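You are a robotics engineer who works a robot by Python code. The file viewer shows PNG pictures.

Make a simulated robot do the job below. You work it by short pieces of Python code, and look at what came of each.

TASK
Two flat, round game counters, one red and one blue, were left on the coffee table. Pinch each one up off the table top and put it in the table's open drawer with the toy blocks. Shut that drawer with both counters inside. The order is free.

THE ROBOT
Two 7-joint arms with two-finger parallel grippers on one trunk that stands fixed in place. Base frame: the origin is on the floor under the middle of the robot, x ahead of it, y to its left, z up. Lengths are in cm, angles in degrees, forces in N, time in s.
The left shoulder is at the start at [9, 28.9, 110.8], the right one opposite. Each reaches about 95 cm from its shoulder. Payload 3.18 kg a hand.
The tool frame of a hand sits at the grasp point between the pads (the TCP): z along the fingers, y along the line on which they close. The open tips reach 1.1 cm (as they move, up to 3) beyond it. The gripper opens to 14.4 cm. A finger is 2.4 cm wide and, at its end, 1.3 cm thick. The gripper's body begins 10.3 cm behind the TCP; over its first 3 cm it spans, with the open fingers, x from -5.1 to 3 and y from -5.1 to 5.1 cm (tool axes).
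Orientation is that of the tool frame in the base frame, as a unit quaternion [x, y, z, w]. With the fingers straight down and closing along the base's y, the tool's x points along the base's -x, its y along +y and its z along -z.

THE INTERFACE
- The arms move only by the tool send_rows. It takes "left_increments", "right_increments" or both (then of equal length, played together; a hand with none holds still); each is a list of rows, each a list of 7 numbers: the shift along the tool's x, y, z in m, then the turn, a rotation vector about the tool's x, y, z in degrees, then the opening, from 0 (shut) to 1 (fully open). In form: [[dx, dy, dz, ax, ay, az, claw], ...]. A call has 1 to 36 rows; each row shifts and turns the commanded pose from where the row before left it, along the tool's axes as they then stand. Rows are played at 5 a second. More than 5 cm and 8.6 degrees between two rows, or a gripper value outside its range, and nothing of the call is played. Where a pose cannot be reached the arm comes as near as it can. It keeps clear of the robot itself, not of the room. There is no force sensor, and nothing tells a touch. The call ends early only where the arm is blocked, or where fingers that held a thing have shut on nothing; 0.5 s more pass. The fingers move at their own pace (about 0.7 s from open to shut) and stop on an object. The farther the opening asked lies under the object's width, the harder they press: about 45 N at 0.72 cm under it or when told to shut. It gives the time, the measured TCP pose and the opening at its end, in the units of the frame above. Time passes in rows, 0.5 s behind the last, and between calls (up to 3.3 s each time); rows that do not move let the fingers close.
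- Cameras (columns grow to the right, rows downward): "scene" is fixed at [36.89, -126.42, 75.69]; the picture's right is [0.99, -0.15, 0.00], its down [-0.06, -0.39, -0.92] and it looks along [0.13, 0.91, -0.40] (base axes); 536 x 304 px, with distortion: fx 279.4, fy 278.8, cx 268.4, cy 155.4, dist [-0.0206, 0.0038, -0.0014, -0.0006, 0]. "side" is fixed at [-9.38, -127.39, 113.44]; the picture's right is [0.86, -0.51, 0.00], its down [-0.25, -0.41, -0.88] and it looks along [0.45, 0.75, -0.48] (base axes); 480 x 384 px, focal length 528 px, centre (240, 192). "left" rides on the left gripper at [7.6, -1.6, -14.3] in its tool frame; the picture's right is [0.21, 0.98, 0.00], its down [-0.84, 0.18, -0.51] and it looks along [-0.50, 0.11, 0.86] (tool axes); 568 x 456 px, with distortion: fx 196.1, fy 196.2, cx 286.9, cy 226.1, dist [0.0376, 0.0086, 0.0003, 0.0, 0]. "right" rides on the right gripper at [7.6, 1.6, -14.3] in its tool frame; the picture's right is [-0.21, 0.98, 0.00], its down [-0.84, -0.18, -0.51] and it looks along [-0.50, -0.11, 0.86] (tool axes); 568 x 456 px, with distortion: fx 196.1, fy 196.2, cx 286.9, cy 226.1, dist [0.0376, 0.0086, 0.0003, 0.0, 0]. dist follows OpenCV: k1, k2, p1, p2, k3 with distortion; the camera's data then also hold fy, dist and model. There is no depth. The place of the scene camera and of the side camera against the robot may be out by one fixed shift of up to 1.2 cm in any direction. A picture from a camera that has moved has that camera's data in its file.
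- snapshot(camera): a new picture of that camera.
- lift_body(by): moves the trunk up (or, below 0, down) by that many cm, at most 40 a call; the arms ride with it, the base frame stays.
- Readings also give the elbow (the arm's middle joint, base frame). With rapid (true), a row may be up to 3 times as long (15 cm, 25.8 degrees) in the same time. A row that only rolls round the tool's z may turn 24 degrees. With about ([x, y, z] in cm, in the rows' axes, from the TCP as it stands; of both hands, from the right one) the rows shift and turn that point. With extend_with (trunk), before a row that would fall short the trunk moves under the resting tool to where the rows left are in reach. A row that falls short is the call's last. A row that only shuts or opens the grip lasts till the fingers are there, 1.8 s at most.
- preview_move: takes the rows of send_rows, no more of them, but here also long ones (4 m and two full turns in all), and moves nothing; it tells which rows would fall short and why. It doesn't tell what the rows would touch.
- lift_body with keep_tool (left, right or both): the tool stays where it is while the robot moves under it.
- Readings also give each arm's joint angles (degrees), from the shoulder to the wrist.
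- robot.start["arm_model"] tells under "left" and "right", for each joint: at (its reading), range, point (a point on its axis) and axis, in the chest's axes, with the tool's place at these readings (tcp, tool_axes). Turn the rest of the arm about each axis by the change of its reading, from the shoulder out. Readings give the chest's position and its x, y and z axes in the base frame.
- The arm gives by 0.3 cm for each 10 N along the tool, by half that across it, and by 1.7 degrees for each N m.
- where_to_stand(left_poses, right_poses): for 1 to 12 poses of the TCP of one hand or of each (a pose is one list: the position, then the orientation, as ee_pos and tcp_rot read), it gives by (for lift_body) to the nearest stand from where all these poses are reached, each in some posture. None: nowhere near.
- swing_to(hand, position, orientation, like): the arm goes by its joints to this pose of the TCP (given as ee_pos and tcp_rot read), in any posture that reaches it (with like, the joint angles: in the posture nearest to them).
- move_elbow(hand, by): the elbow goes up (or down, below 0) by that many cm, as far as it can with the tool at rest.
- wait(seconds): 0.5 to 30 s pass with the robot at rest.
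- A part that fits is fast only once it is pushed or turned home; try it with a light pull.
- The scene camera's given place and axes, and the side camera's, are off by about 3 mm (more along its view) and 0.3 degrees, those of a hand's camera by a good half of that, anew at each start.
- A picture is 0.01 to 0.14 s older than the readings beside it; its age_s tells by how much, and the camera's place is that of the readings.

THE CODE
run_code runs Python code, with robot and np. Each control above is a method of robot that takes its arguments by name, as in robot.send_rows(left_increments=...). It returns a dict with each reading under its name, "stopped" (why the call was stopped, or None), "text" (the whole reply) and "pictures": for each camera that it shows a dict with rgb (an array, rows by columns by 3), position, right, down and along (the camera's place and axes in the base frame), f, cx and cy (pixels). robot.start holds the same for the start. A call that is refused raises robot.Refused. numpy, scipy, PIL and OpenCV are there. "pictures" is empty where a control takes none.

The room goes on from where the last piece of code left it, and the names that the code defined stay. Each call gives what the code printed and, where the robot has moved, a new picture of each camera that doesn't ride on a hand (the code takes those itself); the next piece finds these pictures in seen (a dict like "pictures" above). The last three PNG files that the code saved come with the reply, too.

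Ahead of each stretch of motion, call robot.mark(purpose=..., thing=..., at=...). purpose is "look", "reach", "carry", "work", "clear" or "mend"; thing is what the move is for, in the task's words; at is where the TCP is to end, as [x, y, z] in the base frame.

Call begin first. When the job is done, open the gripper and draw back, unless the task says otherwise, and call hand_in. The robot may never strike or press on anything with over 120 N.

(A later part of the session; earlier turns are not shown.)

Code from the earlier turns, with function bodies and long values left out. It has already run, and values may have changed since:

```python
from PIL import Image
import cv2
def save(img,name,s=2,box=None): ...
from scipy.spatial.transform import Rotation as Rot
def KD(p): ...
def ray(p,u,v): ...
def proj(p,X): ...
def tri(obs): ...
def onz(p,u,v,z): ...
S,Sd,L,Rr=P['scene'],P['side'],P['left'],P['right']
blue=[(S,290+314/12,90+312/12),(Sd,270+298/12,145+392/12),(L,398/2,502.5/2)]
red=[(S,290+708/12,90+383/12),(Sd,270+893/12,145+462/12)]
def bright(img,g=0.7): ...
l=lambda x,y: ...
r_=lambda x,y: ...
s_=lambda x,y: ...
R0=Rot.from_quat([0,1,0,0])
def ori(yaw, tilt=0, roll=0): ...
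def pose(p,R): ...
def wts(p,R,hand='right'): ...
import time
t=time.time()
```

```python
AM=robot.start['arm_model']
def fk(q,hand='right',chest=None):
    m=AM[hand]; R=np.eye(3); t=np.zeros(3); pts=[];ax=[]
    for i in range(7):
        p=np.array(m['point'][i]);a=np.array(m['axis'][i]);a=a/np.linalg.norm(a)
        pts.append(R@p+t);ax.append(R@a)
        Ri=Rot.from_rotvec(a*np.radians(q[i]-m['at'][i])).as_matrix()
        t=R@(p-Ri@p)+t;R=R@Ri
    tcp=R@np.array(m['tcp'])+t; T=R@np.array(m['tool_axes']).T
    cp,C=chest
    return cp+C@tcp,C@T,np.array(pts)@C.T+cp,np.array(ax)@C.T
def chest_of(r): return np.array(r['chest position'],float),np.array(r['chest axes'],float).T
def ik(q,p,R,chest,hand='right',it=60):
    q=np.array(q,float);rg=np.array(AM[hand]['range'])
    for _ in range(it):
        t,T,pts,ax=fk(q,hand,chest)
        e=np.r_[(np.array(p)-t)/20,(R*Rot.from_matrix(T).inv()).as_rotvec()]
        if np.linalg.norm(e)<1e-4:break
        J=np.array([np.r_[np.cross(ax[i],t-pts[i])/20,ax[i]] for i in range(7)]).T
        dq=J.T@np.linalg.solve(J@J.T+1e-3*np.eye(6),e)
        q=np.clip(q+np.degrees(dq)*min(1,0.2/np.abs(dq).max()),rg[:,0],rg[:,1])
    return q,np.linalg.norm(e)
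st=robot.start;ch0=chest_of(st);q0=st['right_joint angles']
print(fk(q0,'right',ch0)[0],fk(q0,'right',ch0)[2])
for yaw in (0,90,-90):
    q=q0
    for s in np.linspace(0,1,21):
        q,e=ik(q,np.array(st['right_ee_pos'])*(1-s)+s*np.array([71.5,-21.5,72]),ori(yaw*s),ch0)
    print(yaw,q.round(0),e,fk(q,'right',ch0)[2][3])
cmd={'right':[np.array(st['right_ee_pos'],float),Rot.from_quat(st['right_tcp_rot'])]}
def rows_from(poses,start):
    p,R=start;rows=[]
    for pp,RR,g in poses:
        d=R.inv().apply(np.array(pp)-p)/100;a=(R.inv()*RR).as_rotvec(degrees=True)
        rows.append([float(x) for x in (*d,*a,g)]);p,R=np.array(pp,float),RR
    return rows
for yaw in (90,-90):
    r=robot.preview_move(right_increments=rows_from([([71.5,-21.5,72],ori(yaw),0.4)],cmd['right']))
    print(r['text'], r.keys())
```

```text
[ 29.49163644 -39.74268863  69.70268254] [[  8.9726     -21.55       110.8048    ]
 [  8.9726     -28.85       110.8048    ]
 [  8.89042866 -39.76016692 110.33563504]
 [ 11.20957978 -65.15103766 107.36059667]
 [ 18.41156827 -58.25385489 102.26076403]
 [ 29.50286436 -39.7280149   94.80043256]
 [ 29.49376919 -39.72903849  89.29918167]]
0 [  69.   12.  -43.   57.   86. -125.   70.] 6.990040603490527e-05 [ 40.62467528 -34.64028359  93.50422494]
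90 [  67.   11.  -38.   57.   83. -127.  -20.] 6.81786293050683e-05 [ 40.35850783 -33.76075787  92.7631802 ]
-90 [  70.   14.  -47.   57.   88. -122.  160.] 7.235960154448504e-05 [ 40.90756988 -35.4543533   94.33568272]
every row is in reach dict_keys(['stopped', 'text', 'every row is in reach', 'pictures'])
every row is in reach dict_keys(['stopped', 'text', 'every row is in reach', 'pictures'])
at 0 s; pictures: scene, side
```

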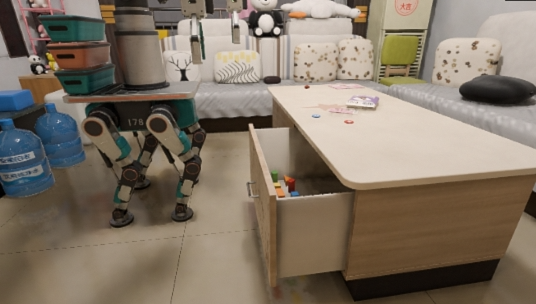

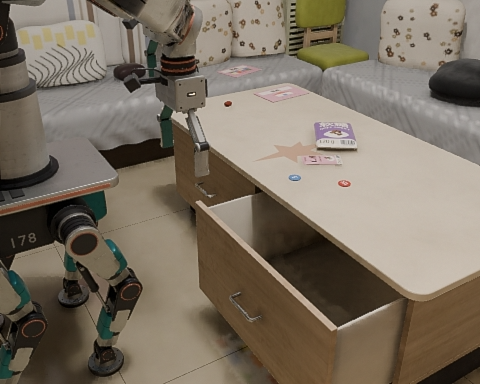

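```python
from scipy.spatial.transform import Slerp
from scipy.interpolate import PchipInterpolator
grip={'right':1.0}
def ease(n,a=0.3):
    t=np.linspace(0,1,2001);v=np.minimum(1,np.minimum(t,1-t)/a+0.05);s=np.cumsum(v);s=(s-s[0])/(s[-1]-s[0])
    return np.interp(np.arange(1,n+1)/n,t,s)
def line(p1,R1,g,n,start=None,a=0.3):
    p0,Ra=start or cmd['right'];sl=Slerp([0,1],Rot.concatenate([Ra,R1]))
    return [(p0+(np.array(p1,float)-p0)*s,sl(min(s,1)),g) for s in ease(n,a)]
last=None
def show(r):
    print('t',r['clock'],'stopped',r['stopped'],'| pos',r['right_ee_pos'],'cmd',cmd['right'][0].round(2),'rot err',(Rot.from_quat(r['right_tcp_rot'])*cmd['right'][1].inv()).as_rotvec(degrees=True).round(2),'w',r['right_grip_width'])
    print(' q',r['right_joint angles'],'elbow',r['right_elbow'],'chest',r['chest position'],r['trunk travel left (down, up)'],'left',r['left_ee_pos'])
def play(poses):
    global last
    rows=rows_from(poses,cmd['right'])
    r=robot.send_rows(right_increments=rows)
    cmd['right']=[np.array(poses[-1][0],float),poses[-1][1]];grip['right']=poses[-1][2];last=r;show(r);return r
def snap(c): return robot.snapshot(camera=c)['pictures'][c]
ps=line([61,-26.5,74],ori(90),0.39,14,a=0.2)
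rw=np.array(rows_from(ps,cmd['right']));print(np.linalg.norm(rw[:,:3],axis=1).max(),np.linalg.norm(rw[:,3:6],axis=1).max())
print(robot.preview_move(right_increments=rw.tolist())['text'])
robot.mark(purpose='reach',thing='blue counter',at=[61,-26.5,74])
r=play(ps);print(r['text'])
H1=snap('right');r1=r;S1=snap('scene');Sd1=snap('side');L1=snap('left')
save(bright(H1['rgb']),'a.png',2.5)
save(bright(L1['rgb']),'b.png',2)
```

```text
0.02998741457698991 7.844509482761475
every row is in reach
t 3.4 stopped None | pos [61.01, -26.42, 73.86] cmd [ 61.  -26.5  74. ] rot err [-0.16  0.16 -0.16] w 5.63
 q [58.0, 29.7, -42.8, 91.3, 105.6, -139.9, 3.5] elbow [34.68, -45.07, 89.85] chest [7.03, 0.01, 111.17] [-19.1, 17.8] left [41.7, -3.69, 73.53]
clock: 3.4
left_ee_pos: [41.7, -3.69, 73.53]
left_tcp_rot: [0.0, 1.0, 0.0, 0.001]
left_grip_width: 14.41
left_joint angles: [85.2, 6.7, -94.2, 105.0, 107.2, -107.2, 133.3]
left_elbow: [44.01, 30.05, 100.78]
right_ee_pos: [61.01, -26.42, 73.86]
right_tcp_rot: [-0.706, 0.708, 0.0, -0.002]
right_grip_width: 5.63
right_joint angles: [58.0, 29.7, -42.8, 91.3, 105.6, -139.9, 3.5]
right_elbow: [34.68, -45.07, 89.85]
right joints allow a turn about the tool's z of: [170.0, -180.0]
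trunk travel left (down, up): [-19.1, 17.8]
chest position: [7.03, 0.01, 111.17]
chest axes: [[0.9812, 0.0, -0.1932], [0.0, 1.0, 0.0], [0.1932, 0.0, 0.9812]]
at 3 s; pictures: scene, side, a.png, b.png
```

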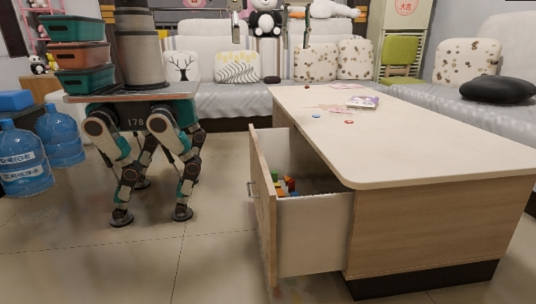

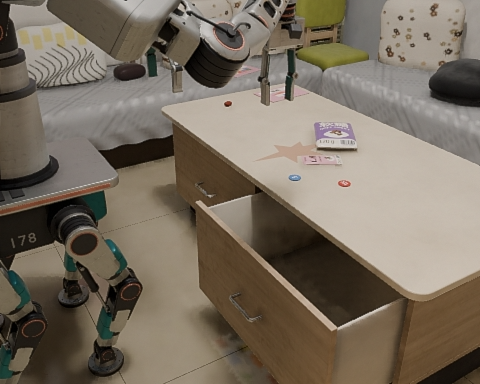

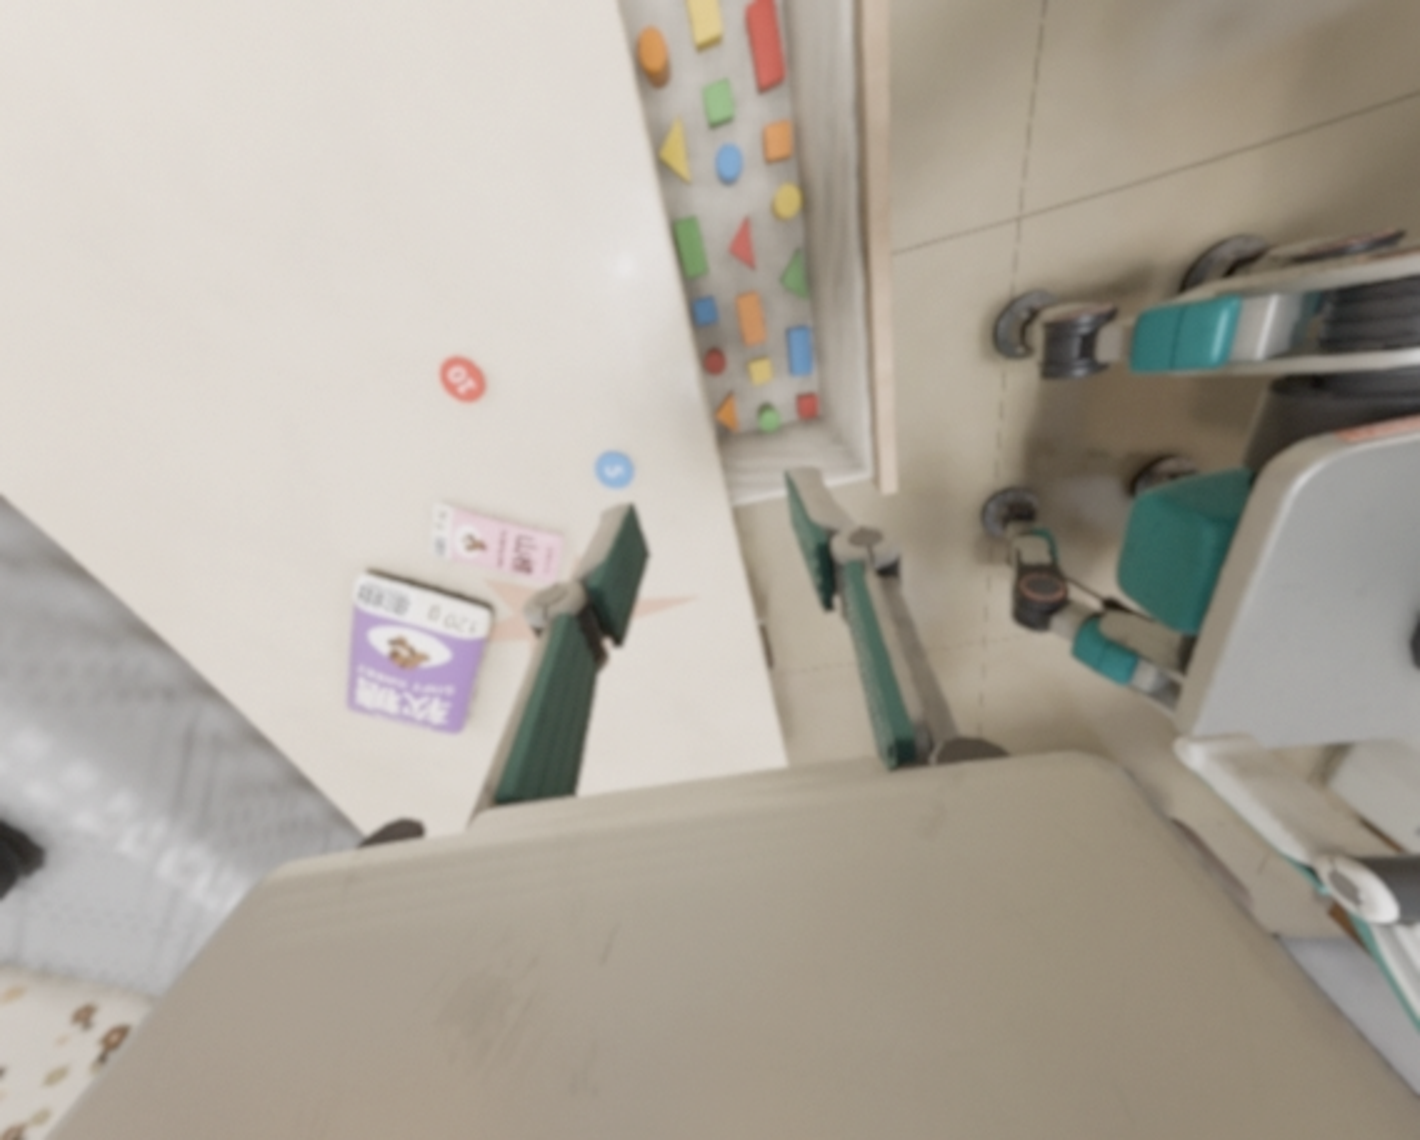

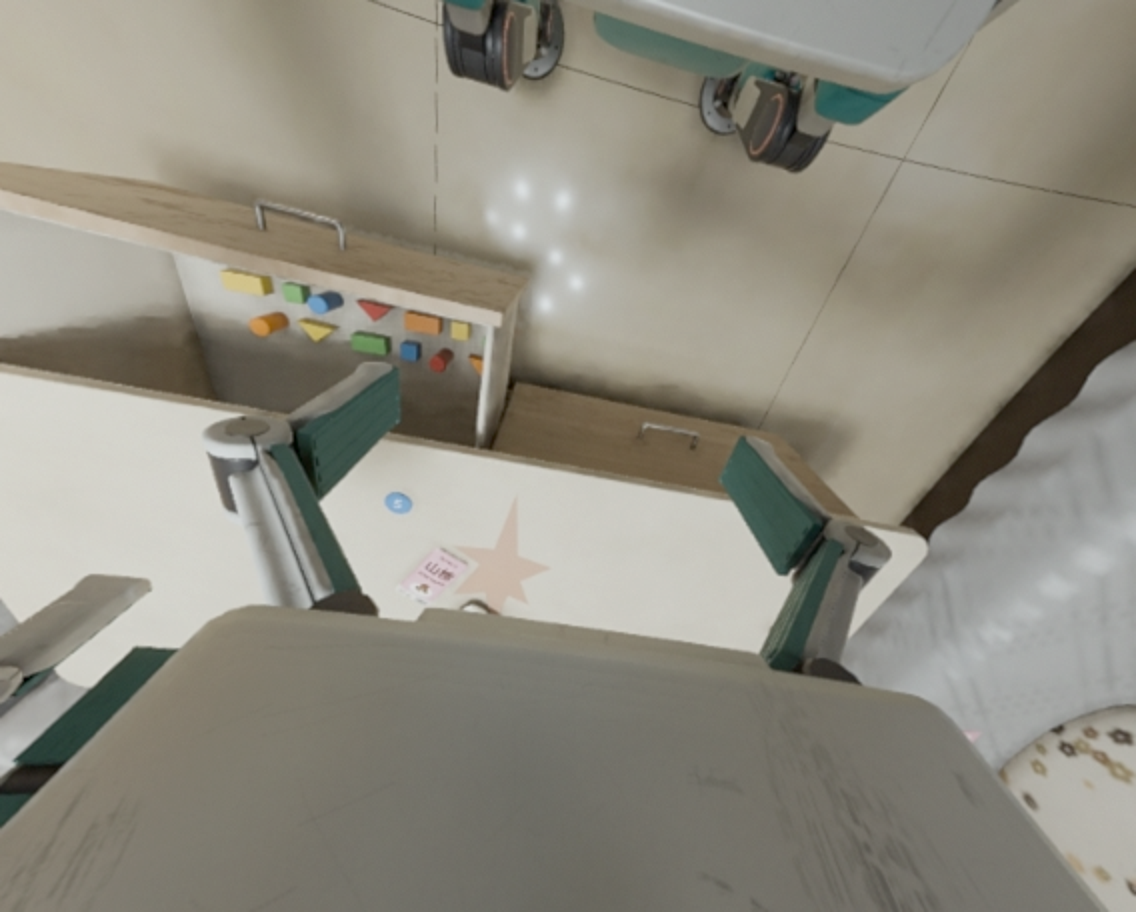

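```python
def overlay(p,pts,name,s=3,box=None,lines=False,g=0.7):
    im=Image.fromarray(bright(p['rgb'],g).astype(np.uint8));box=box or (0,0,im.width,im.height)
    im=im.crop(box);im=np.array(im.resize((int(im.width*s),int(im.height*s)),Image.BICUBIC))
    uv=(proj(p,pts)-box[:2])*s
    for i,(u,v) in enumerate(uv):
        if abs(u)<1e4 and abs(v)<1e4:
            cv2.circle(im,(int(u),int(v)),3,(255,0,255),-1)
            if lines and i: cv2.line(im,(int(u),int(v)),tuple(int(a) for a in uv[i-1]),(0,255,0),1)
    Image.fromarray(im).save(name)
t,T,pts,ax=fk(r1['right_joint angles'],'right',chest_of(r1));print(pts.round(1),ax.round(2))
overlay(Sd1,np.vstack([pts[1:],t]),'a.png',5,(40,0,330,130),True)
def blob(p,u,v,col,rad=14):
    im=p['rgb'].astype(float);u0,v0=int(u)-rad,int(v)-rad;c=im[v0:v0+2*rad+1,u0:u0+2*rad+1]
    f=(c[...,2]-c[...,0]) if col=='blue' else (c[...,0]-c[...,1])
    F=cv2.resize(f,None,fx=8,fy=8,interpolation=cv2.INTER_CUBIC)
    bg=np.median(np.r_[f[0],f[-1],f[:,0],f[:,-1]]);th=(bg+np.percentile(F[F>(bg+F.max())/2],70))/2
    cs,_=cv2.findContours((F>th).astype(np.uint8),cv2.RETR_EXTERNAL,cv2.CHAIN_APPROX_NONE)
    cc=max(cs,key=cv2.contourArea);cc=cv2.convexHull(cc)[:,0]
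    return (cc+0.5)/8+[u0,v0]
def circ(p,c,z):
    X=np.array([(lambda o,d:o+d*(z-o[2])/d[2])(*ray(p,u,v)) for u,v in c])[:,:2]
    a=np.linalg.lstsq(np.c_[2*X,np.ones(len(X))],(X**2).sum(1),rcond=None)[0]
    return a[:2].round(2),round(2*float(np.sqrt(a[2]+a[0]**2+a[1]**2)),2)
def cen(p,c): return (p,*proj(p,[*circ(p,c,45.3)[0],45.3])[0])
cb1=blob(H1,615/2.5,469/2.5,'blue',12);cr1=blob(H1,463/2.5,379/2.5,'red')
cbL=blob(L,199,251,'blue',11);cbS=blob(Sd,294.8,177.7,'blue',9);crS=blob(Sd,344.4,183.5,'red',10)
print(tri([cen(H1,cb1),cen(L,cbL)]),tri([cen(H1,cb1),cen(Sd,cbS)]),tri([cen(H1,cb1),blue[0]]))
print(tri([cen(H1,cr1),cen(Sd,crS)]),tri([cen(H1,cr1),red[0]]))
print(circ(H1,cb1,45.3),circ(H1,cr1,45.3),circ(L,cbL,45.3))
save(bright(H1['rgb']),'b.png',8,(200,165,370,275))
save(bright(S1['rgb']),'c.png',16,(270,5,330,60))
```

```text
[[  9.  -21.5 110.8]
 [  9.  -28.8 110.8]
 [ 15.9 -34.3 104.3]
 [ 34.4 -45.   90.1]
 [ 44.3 -40.1  91.7]
 [ 61.1 -26.3  99. ]
 [ 61.  -26.4  93.5]] [[ 0.   -1.    0.  ]
 [-0.68  0.   -0.73]
 [ 0.63 -0.5  -0.59]
 [ 0.2  -0.64  0.74]
 [ 0.73  0.6   0.32]
 [ 0.86  0.05 -0.5 ]
 [-0.   -0.   -1.  ]]
(array([ 71.48, -21.29,  45.58]), [0.13, 0.13]) (array([ 72.02, -21.23,  45.03]), [0.34, 0.34]) (array([ 71.67, -21.24,  45.66]), [0.11, 0.11])
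(array([ 81.86, -31.14,  44.84]), [0.32, 0.32]) (array([ 81.31, -31.09,  45.64]), [0.16, 0.16])
(array([ 71.66, -21.12]), 3.54) (array([ 81.31, -31.03]), 3.59) (array([ 71.59, -21.45]), 3.59)
at 3 s; pictures: a.png, b.png, c.png
```

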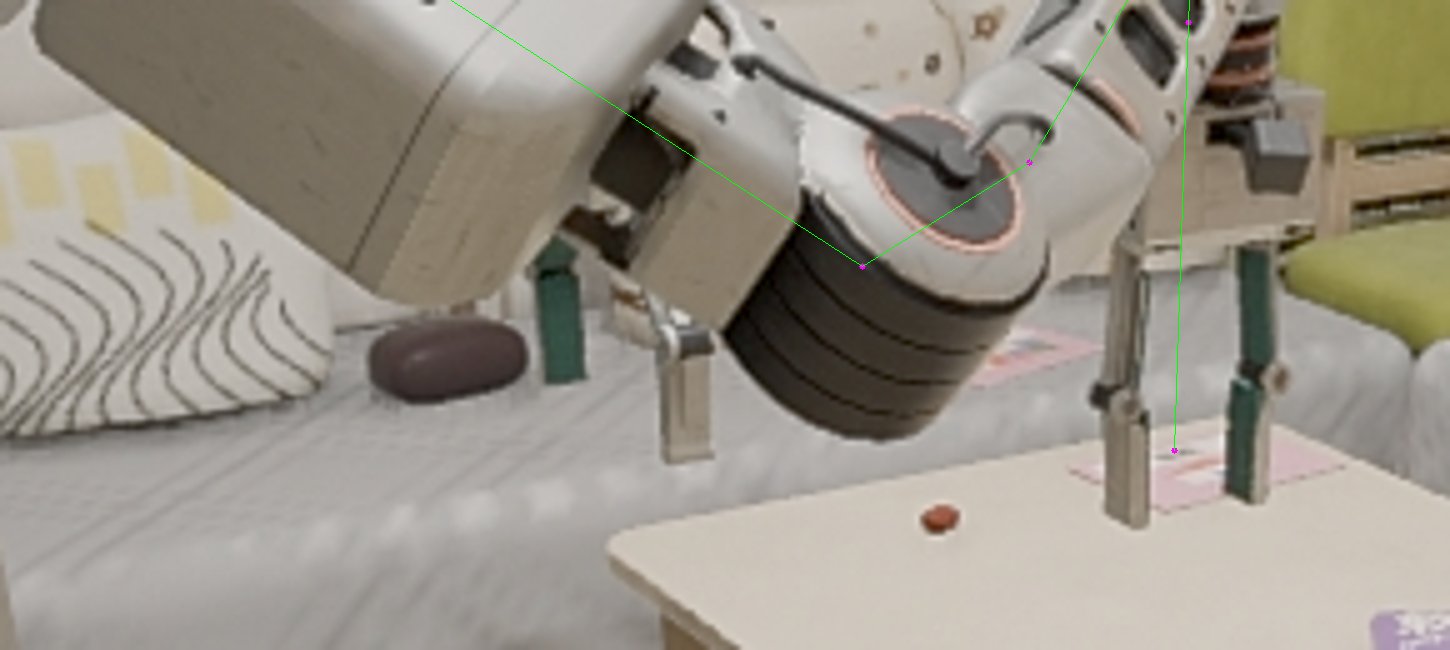

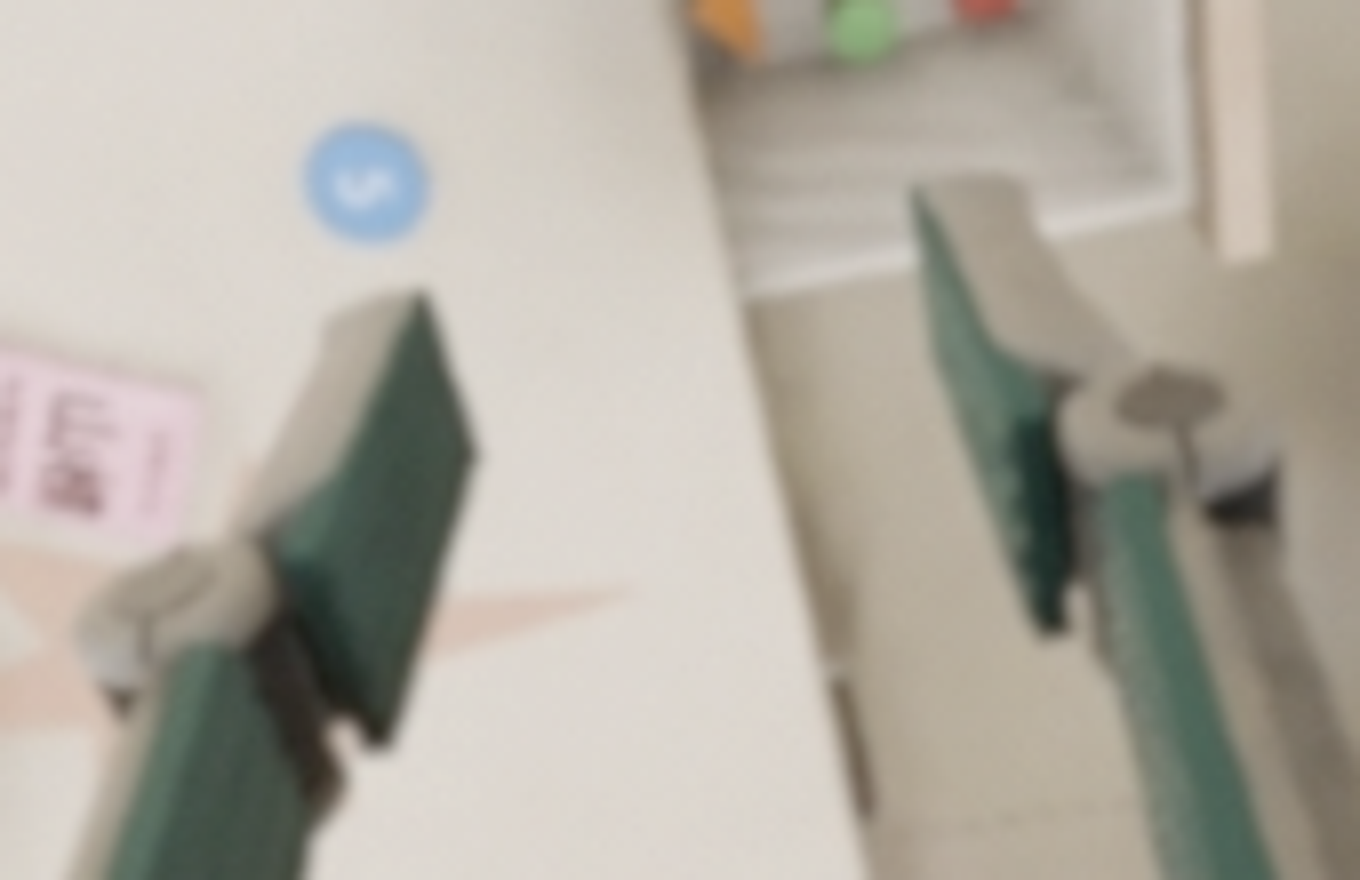

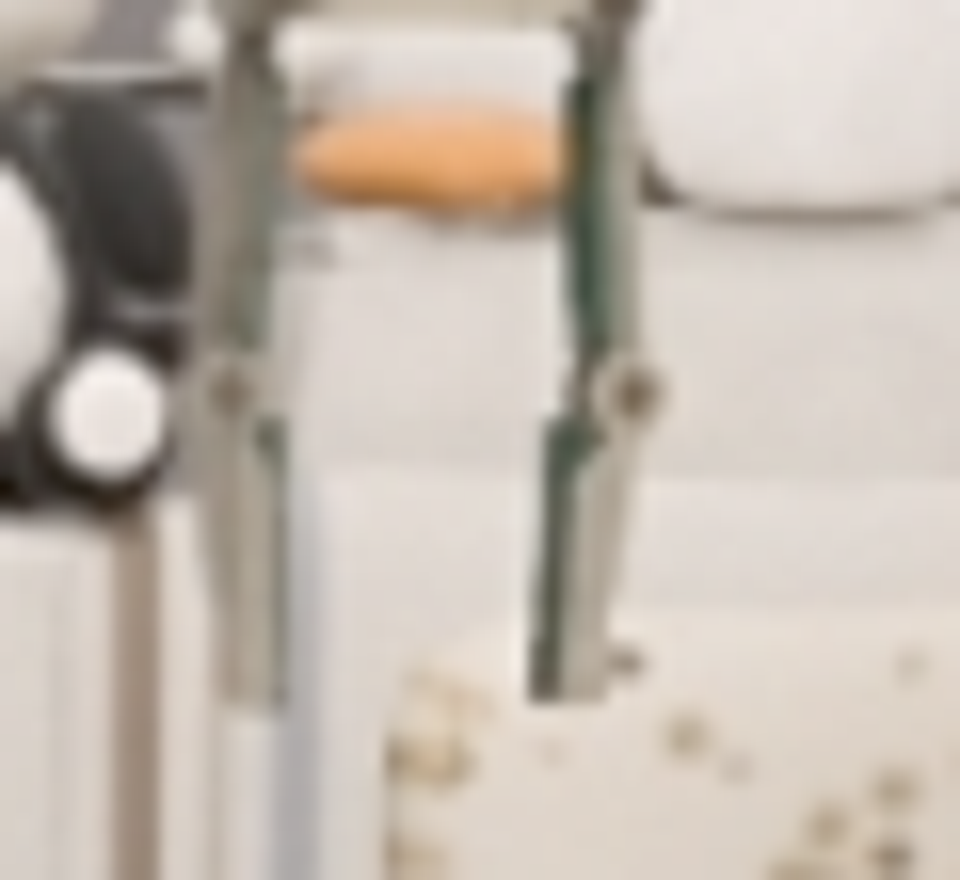

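```python
robot.mark(purpose='reach',thing='blue counter',at=[61,-26.5,55])
r=robot.lift_body(by=-19);print(r['text']);r2=r;last=r
H2=snap('right');S2=snap('scene');Sd2=snap('side');L2=snap('left')
save(bright(H2['rgb']),'a.png',2.5)
save(bright(L2['rgb']),'b.png',2.5)
save(bright(Sd2['rgb']),'c.png',2.5)
```

```text
clock: 6.5
left_ee_pos: [41.78, -3.51, 54.48]
left_tcp_rot: [-0.003, 1.0, 0.002, 0.0]
left_grip_width: 14.41
left_joint angles: [139.8, -1.5, -108.9, 120.2, 105.9, -88.1, 149.1]
left_elbow: [56.66, 24.8, 89.45]
right_ee_pos: [61.05, -26.32, 55.12]
right_tcp_rot: [-0.707, 0.708, 0.002, 0.0]
right_grip_width: 5.63
right_joint angles: [105.4, 49.0, -65.2, 116.7, 110.3, -120.1, 12.6]
right_elbow: [42.47, -54.25, 77.09]
trunk travel left (down, up): [-0.1, 36.8]
chest position: [19.15, 0.01, 92.36]
chest axes: [[0.6419, 0.0, -0.7668], [0.0, 1.0, 0.0001], [0.7668, 0.0, 0.6419]]
at 6 s; pictures: scene, side, a.png, b.png, c.png
```

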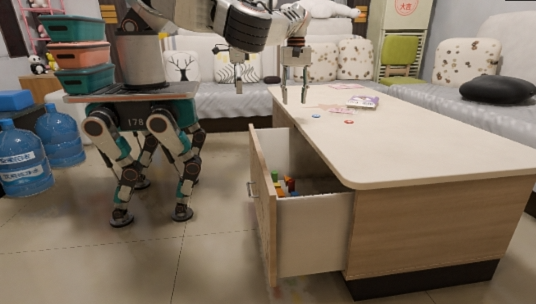

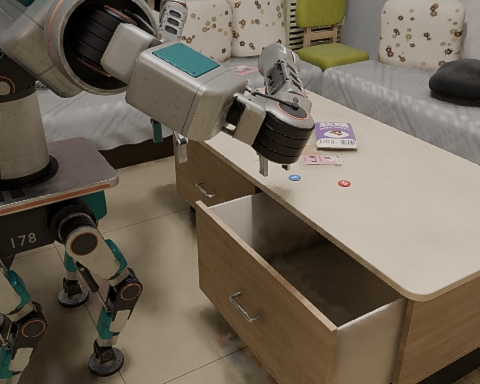

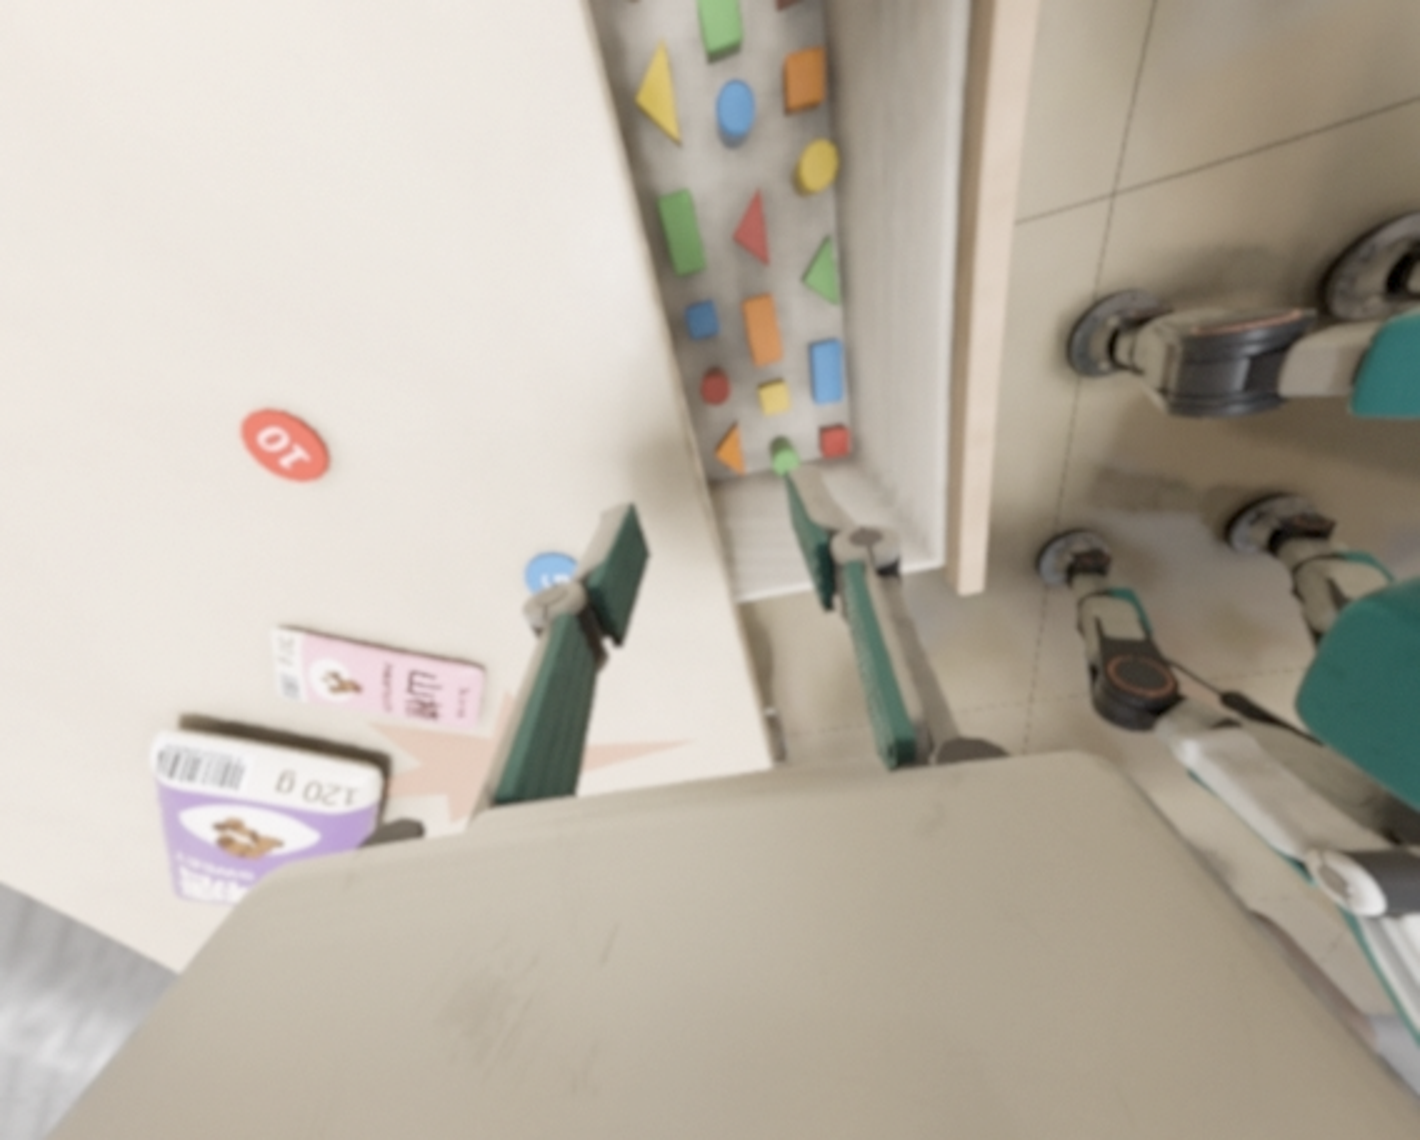

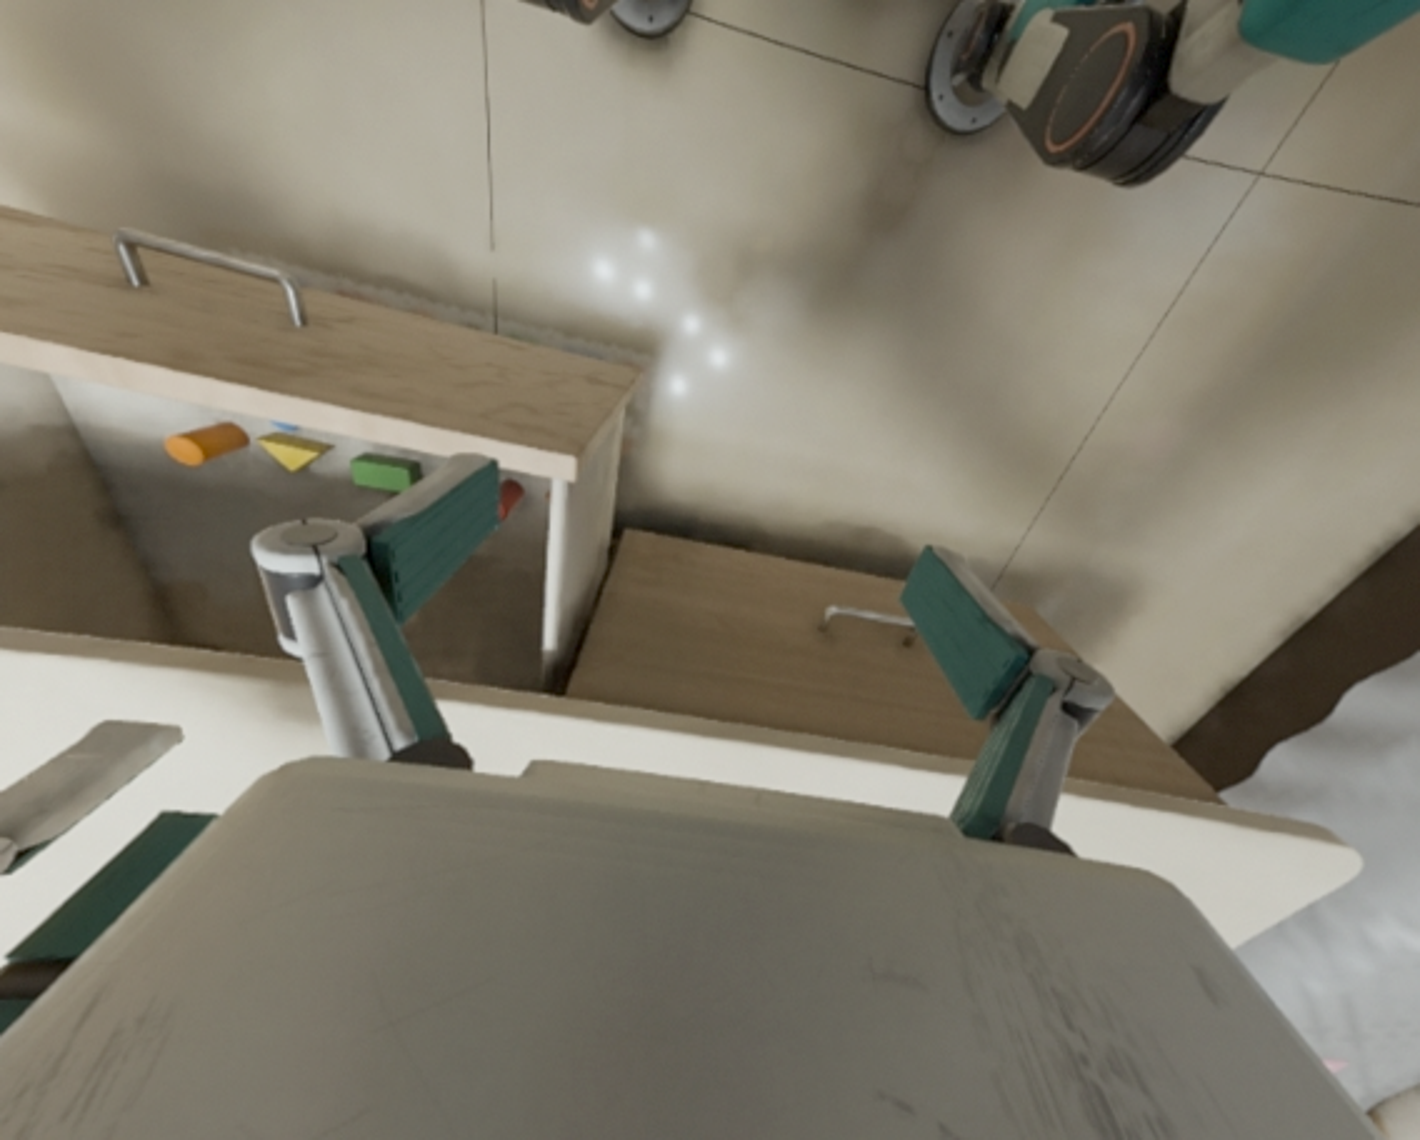

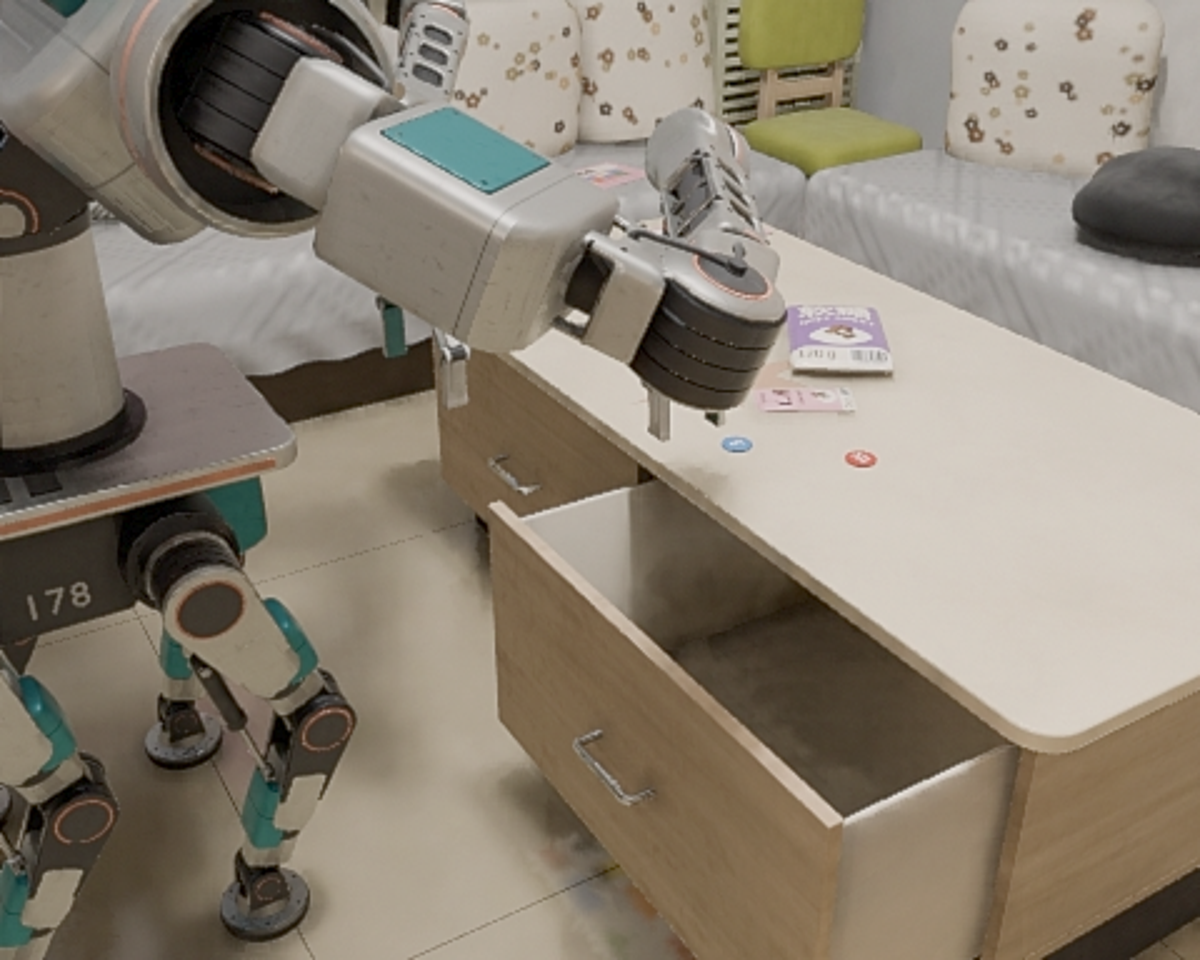

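```python
cmd['right']=[np.array([61,-26.5,55.]),ori(90)]
h1=lambda x,y:(H1,x/2.5,y/2.5);h2=lambda x,y:(H2,x/2.5,y/2.5);l2=lambda x,y:(L2,x/2.5,y/2.5)
cr2=blob(H2,285/2.5,445/2.5,'red',24)
print('red',tri([cen(H1,cr1),cen(H2,cr2)]),tri([cen(H2,cr2),red[0]]),circ(H2,cr2,45.3))
print('star',tri([h1(697,598),h2(697,741),l(1292,885)]))
print('inner wall top corner',tri([h1(868,470),h2(936,563)]),onz(*h2(936,563),38.5),onz(*h2(948,100),38.5),onz(*h2(966,100),38.5))
print('panel',tri([h1(897,492),h2(982,591),l2(577,458),l(1255,433)]),tri([h1(882,494),h2(959,595),l2(574,480),l(1250,465)]))
print('floor corner',tri([h1(822,420),h2(853,457)]),onz(*h2(853,457),13.2),onz(*h2(825,30),13.2))
print('table edge',onz(*h2(583,0),45.2),onz(*h2(773,765),45.2),onz(*l2(200,670),45.2),onz(*l2(800,755),45.2))
B={'blue cyl':[h1(729,161),h2(735,106),l(795,410)],'yel cyl':[h1(788,200),h2(819,164)],'red cyl':[h1(714,362),h2(714,390),l(1095,561)],'green bar':[h1(691,247),h2(681,231),l(921,511),l2(376,474)],'yel tri tip':[h1(659,153),h2(636,97),l(791,505),l2(292,472)],'blue cube':[h1(705,311),h2(701,320),l(1022,532)],'orange bar':[h1(752,319),h2(763,331),l(1055,458)]}
for k,v in B.items():print(k,tri(v))
def ortho(p,z,x0,x1,y0,y1,s=20):
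    X,Y=np.meshgrid(np.arange(x1,x0,-1/s),np.arange(y1,y0,-1/s),indexing='ij')
    uv=proj(p,np.c_[X.ravel(),Y.ravel(),np.full(X.size,z)]).reshape(*X.shape,2).astype(np.float32)-0.5
    im=cv2.remap(bright(p['rgb']).astype(np.uint8),uv[...,0],uv[...,1],cv2.INTER_CUBIC)
    for x in range(int(np.ceil(x0/5))*5,int(x1),5):
        cv2.line(im,(0,int((x1-x)*s)),(im.shape[1],int((x1-x)*s)),(0,0,0),1);cv2.putText(im,str(x),(2,int((x1-x)*s)-2),0,0.5,(255,0,0),1)
    for y in range(int(np.ceil(y0/5))*5,int(y1),5):
        cv2.line(im,(int((y1-y)*s),0),(int((y1-y)*s),im.shape[0]),(0,0,0),1);cv2.putText(im,str(y),(int((y1-y)*s)+2,12),0,0.5,(255,0,0),1)
    return im
Image.fromarray(ortho(H2,13.2,40,72,-72,-8)).save('a.png')
Image.fromarray(ortho(L,13.2,48,80,-72,-8)).save('b.png')
for nm,p,R in [('blue',[71.6,-21.3,48.2],ori(90)),('red',[81.3,-31,48.2],ori(90)),('dr',[65.5,-40,17],ori(90,24)),('dr2',[55,-63,17],ori(90,0,-20))]:
    print(nm,robot.preview_move(right_increments=rows_from([(p,R,0.39)],cmd['right']))['text'])
```

```text
red (array([ 81.25, -31.03,  45.43]), [0.0, 0.0]) (array([ 81.34, -31.06,  45.58]), [0.18, 0.18]) (array([ 81.36, -31.02]), 3.57)
star (array([67.2 , -5.91, 45.07]), [0.42, 0.22, 0.3])
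inner wall top corner (array([ 47.99, -13.87,  39.73]), [0.21, 0.21]) [ 47.71 -12.94  38.5 ] [ 47.78 -37.94  38.5 ] [ 46.99 -37.75  38.5 ]
panel (array([ 45.13, -11.29,  40.36]), [0.11, 0.18, 0.18, 0.1]) (array([ 46.63, -11.35,  40.33]), [0.09, 0.26, 0.24, 0.11])
floor corner (array([ 47.73, -12.52,  13.35]), [0.05, 0.05]) [ 47.66 -12.48  13.2 ] [ 47.77 -47.31  13.2 ]
table edge [ 62.16 -42.05  45.2 ] [62.02 -2.16 45.2 ] [ 61.42 -31.28  45.2 ] [61.91  6.87 45.2 ]
blue cyl (array([ 55.68, -43.99,  17.76]), [0.12, 0.11, 0.23])
yel cyl (array([ 49.97, -39.09,  18.83]), [0.01, 0.01])
red cyl (array([ 61.68, -24.42,  18.09]), [0.09, 0.19, 0.17])
green bar (array([ 61.58, -37.67,  15.56]), [0.33, 0.3, 0.14, 0.6])
yel tri tip (array([ 63.14, -46.59,  15.46]), [0.12, 0.13, 0.06, 0.24])
blue cube (array([ 61.62, -30.43,  15.47]), [0.06, 0.12, 0.17])
orange bar (array([ 55.78, -28.18,  15.2 ]), [0.04, 0.17, 0.2])
blue every row is in reach
red every row is in reach
dr every row is in reach
dr2 every row is in reach
at 6 s; pictures: scene, side, a.png, b.png
```

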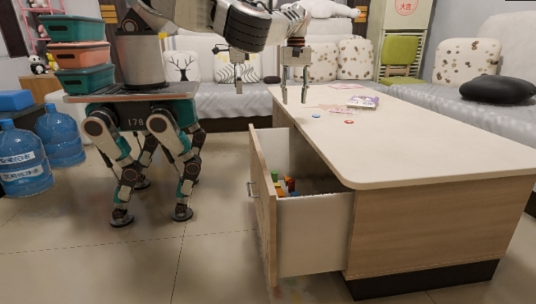

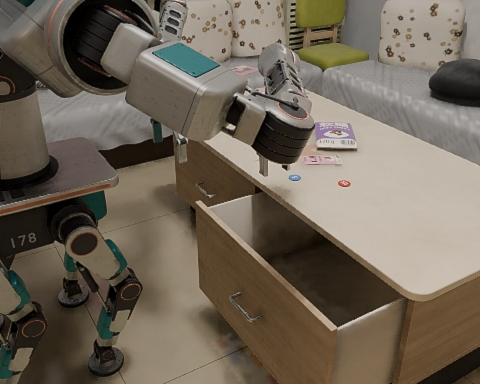

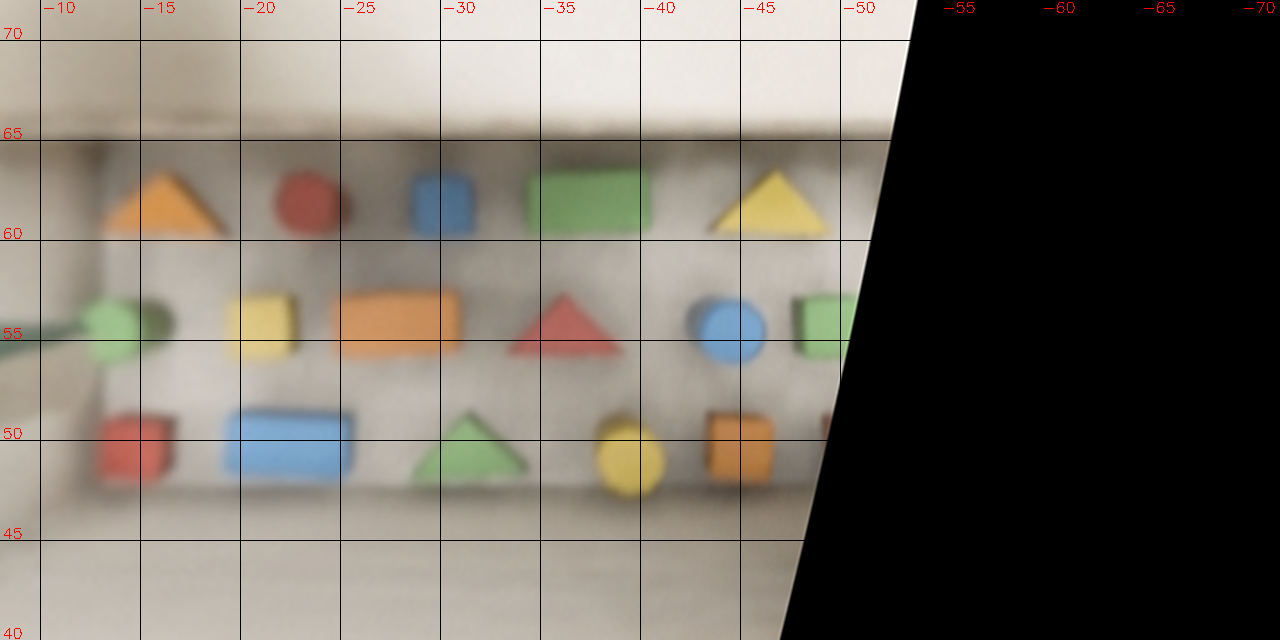

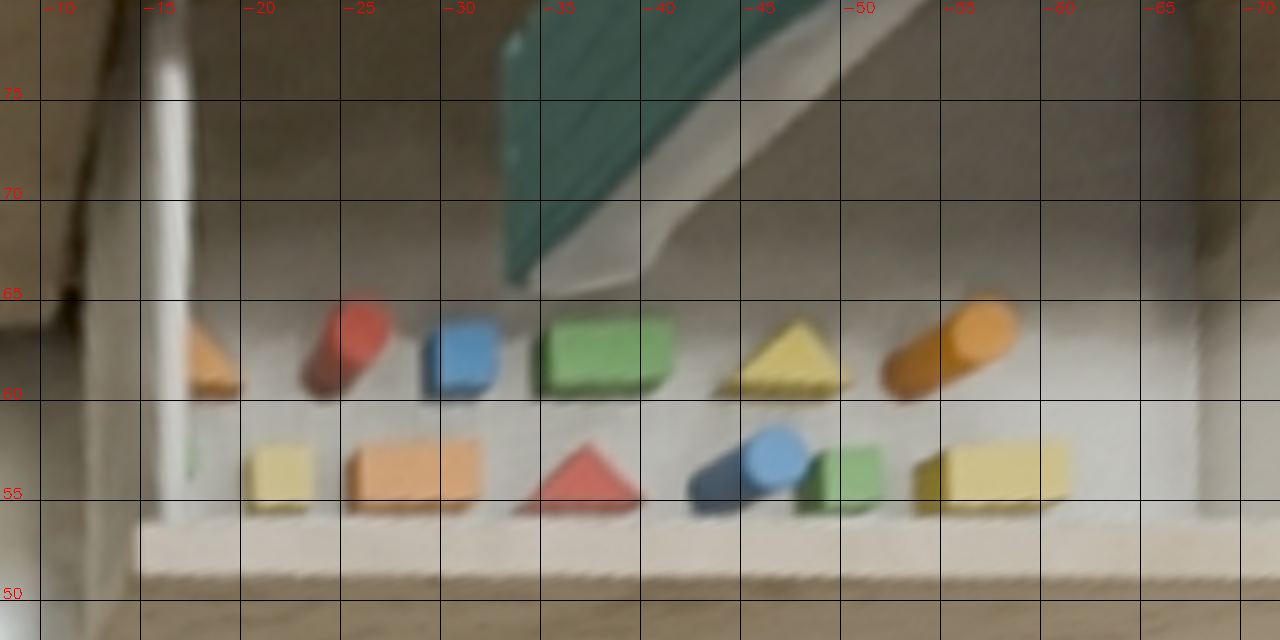

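```python
robot.mark(purpose='reach',thing='blue counter',at=[71.6,-21.2,50.2])
r=play(line([71.6,-21.2,50.2],ori(90),0.39,7));r3=r
H3=snap('right');S3=snap('scene');Sd3=snap('side')
save(bright(H3['rgb']),'a.png',2.5)
def toolpts(r,pts): return np.array(r['right_ee_pos'])+Rot.from_quat(r['right_tcp_rot']).apply(pts)
body=[[3,5.1,-10.3],[3,-5.1,-10.3],[3,5.1,-17],[3,-5.1,-17],[0,0,-25.1],[0,2.8,3],[0,-2.8,3]]
overlay(S3,toolpts(r,body),'b.png',8,(240,0,370,130))
overlay(Sd3,toolpts(r,body),'c.png',6,(210,40,380,200))
```

```text
t 8.3 stopped None | pos [71.4, -21.29, 50.2] cmd [ 71.6 -21.2  50.2] rot err [-0.08  0.24 -0.16] w 5.63
 q [106.3, 31.5, -64.8, 89.8, 101.1, -117.2, 0.0] elbow [47.93, -45.65, 73.6] chest [19.14, 0.01, 92.36] [-0.1, 36.8] left [41.74, -3.52, 54.44]
at 8 s; pictures: scene, side, a.png, b.png, c.png
```

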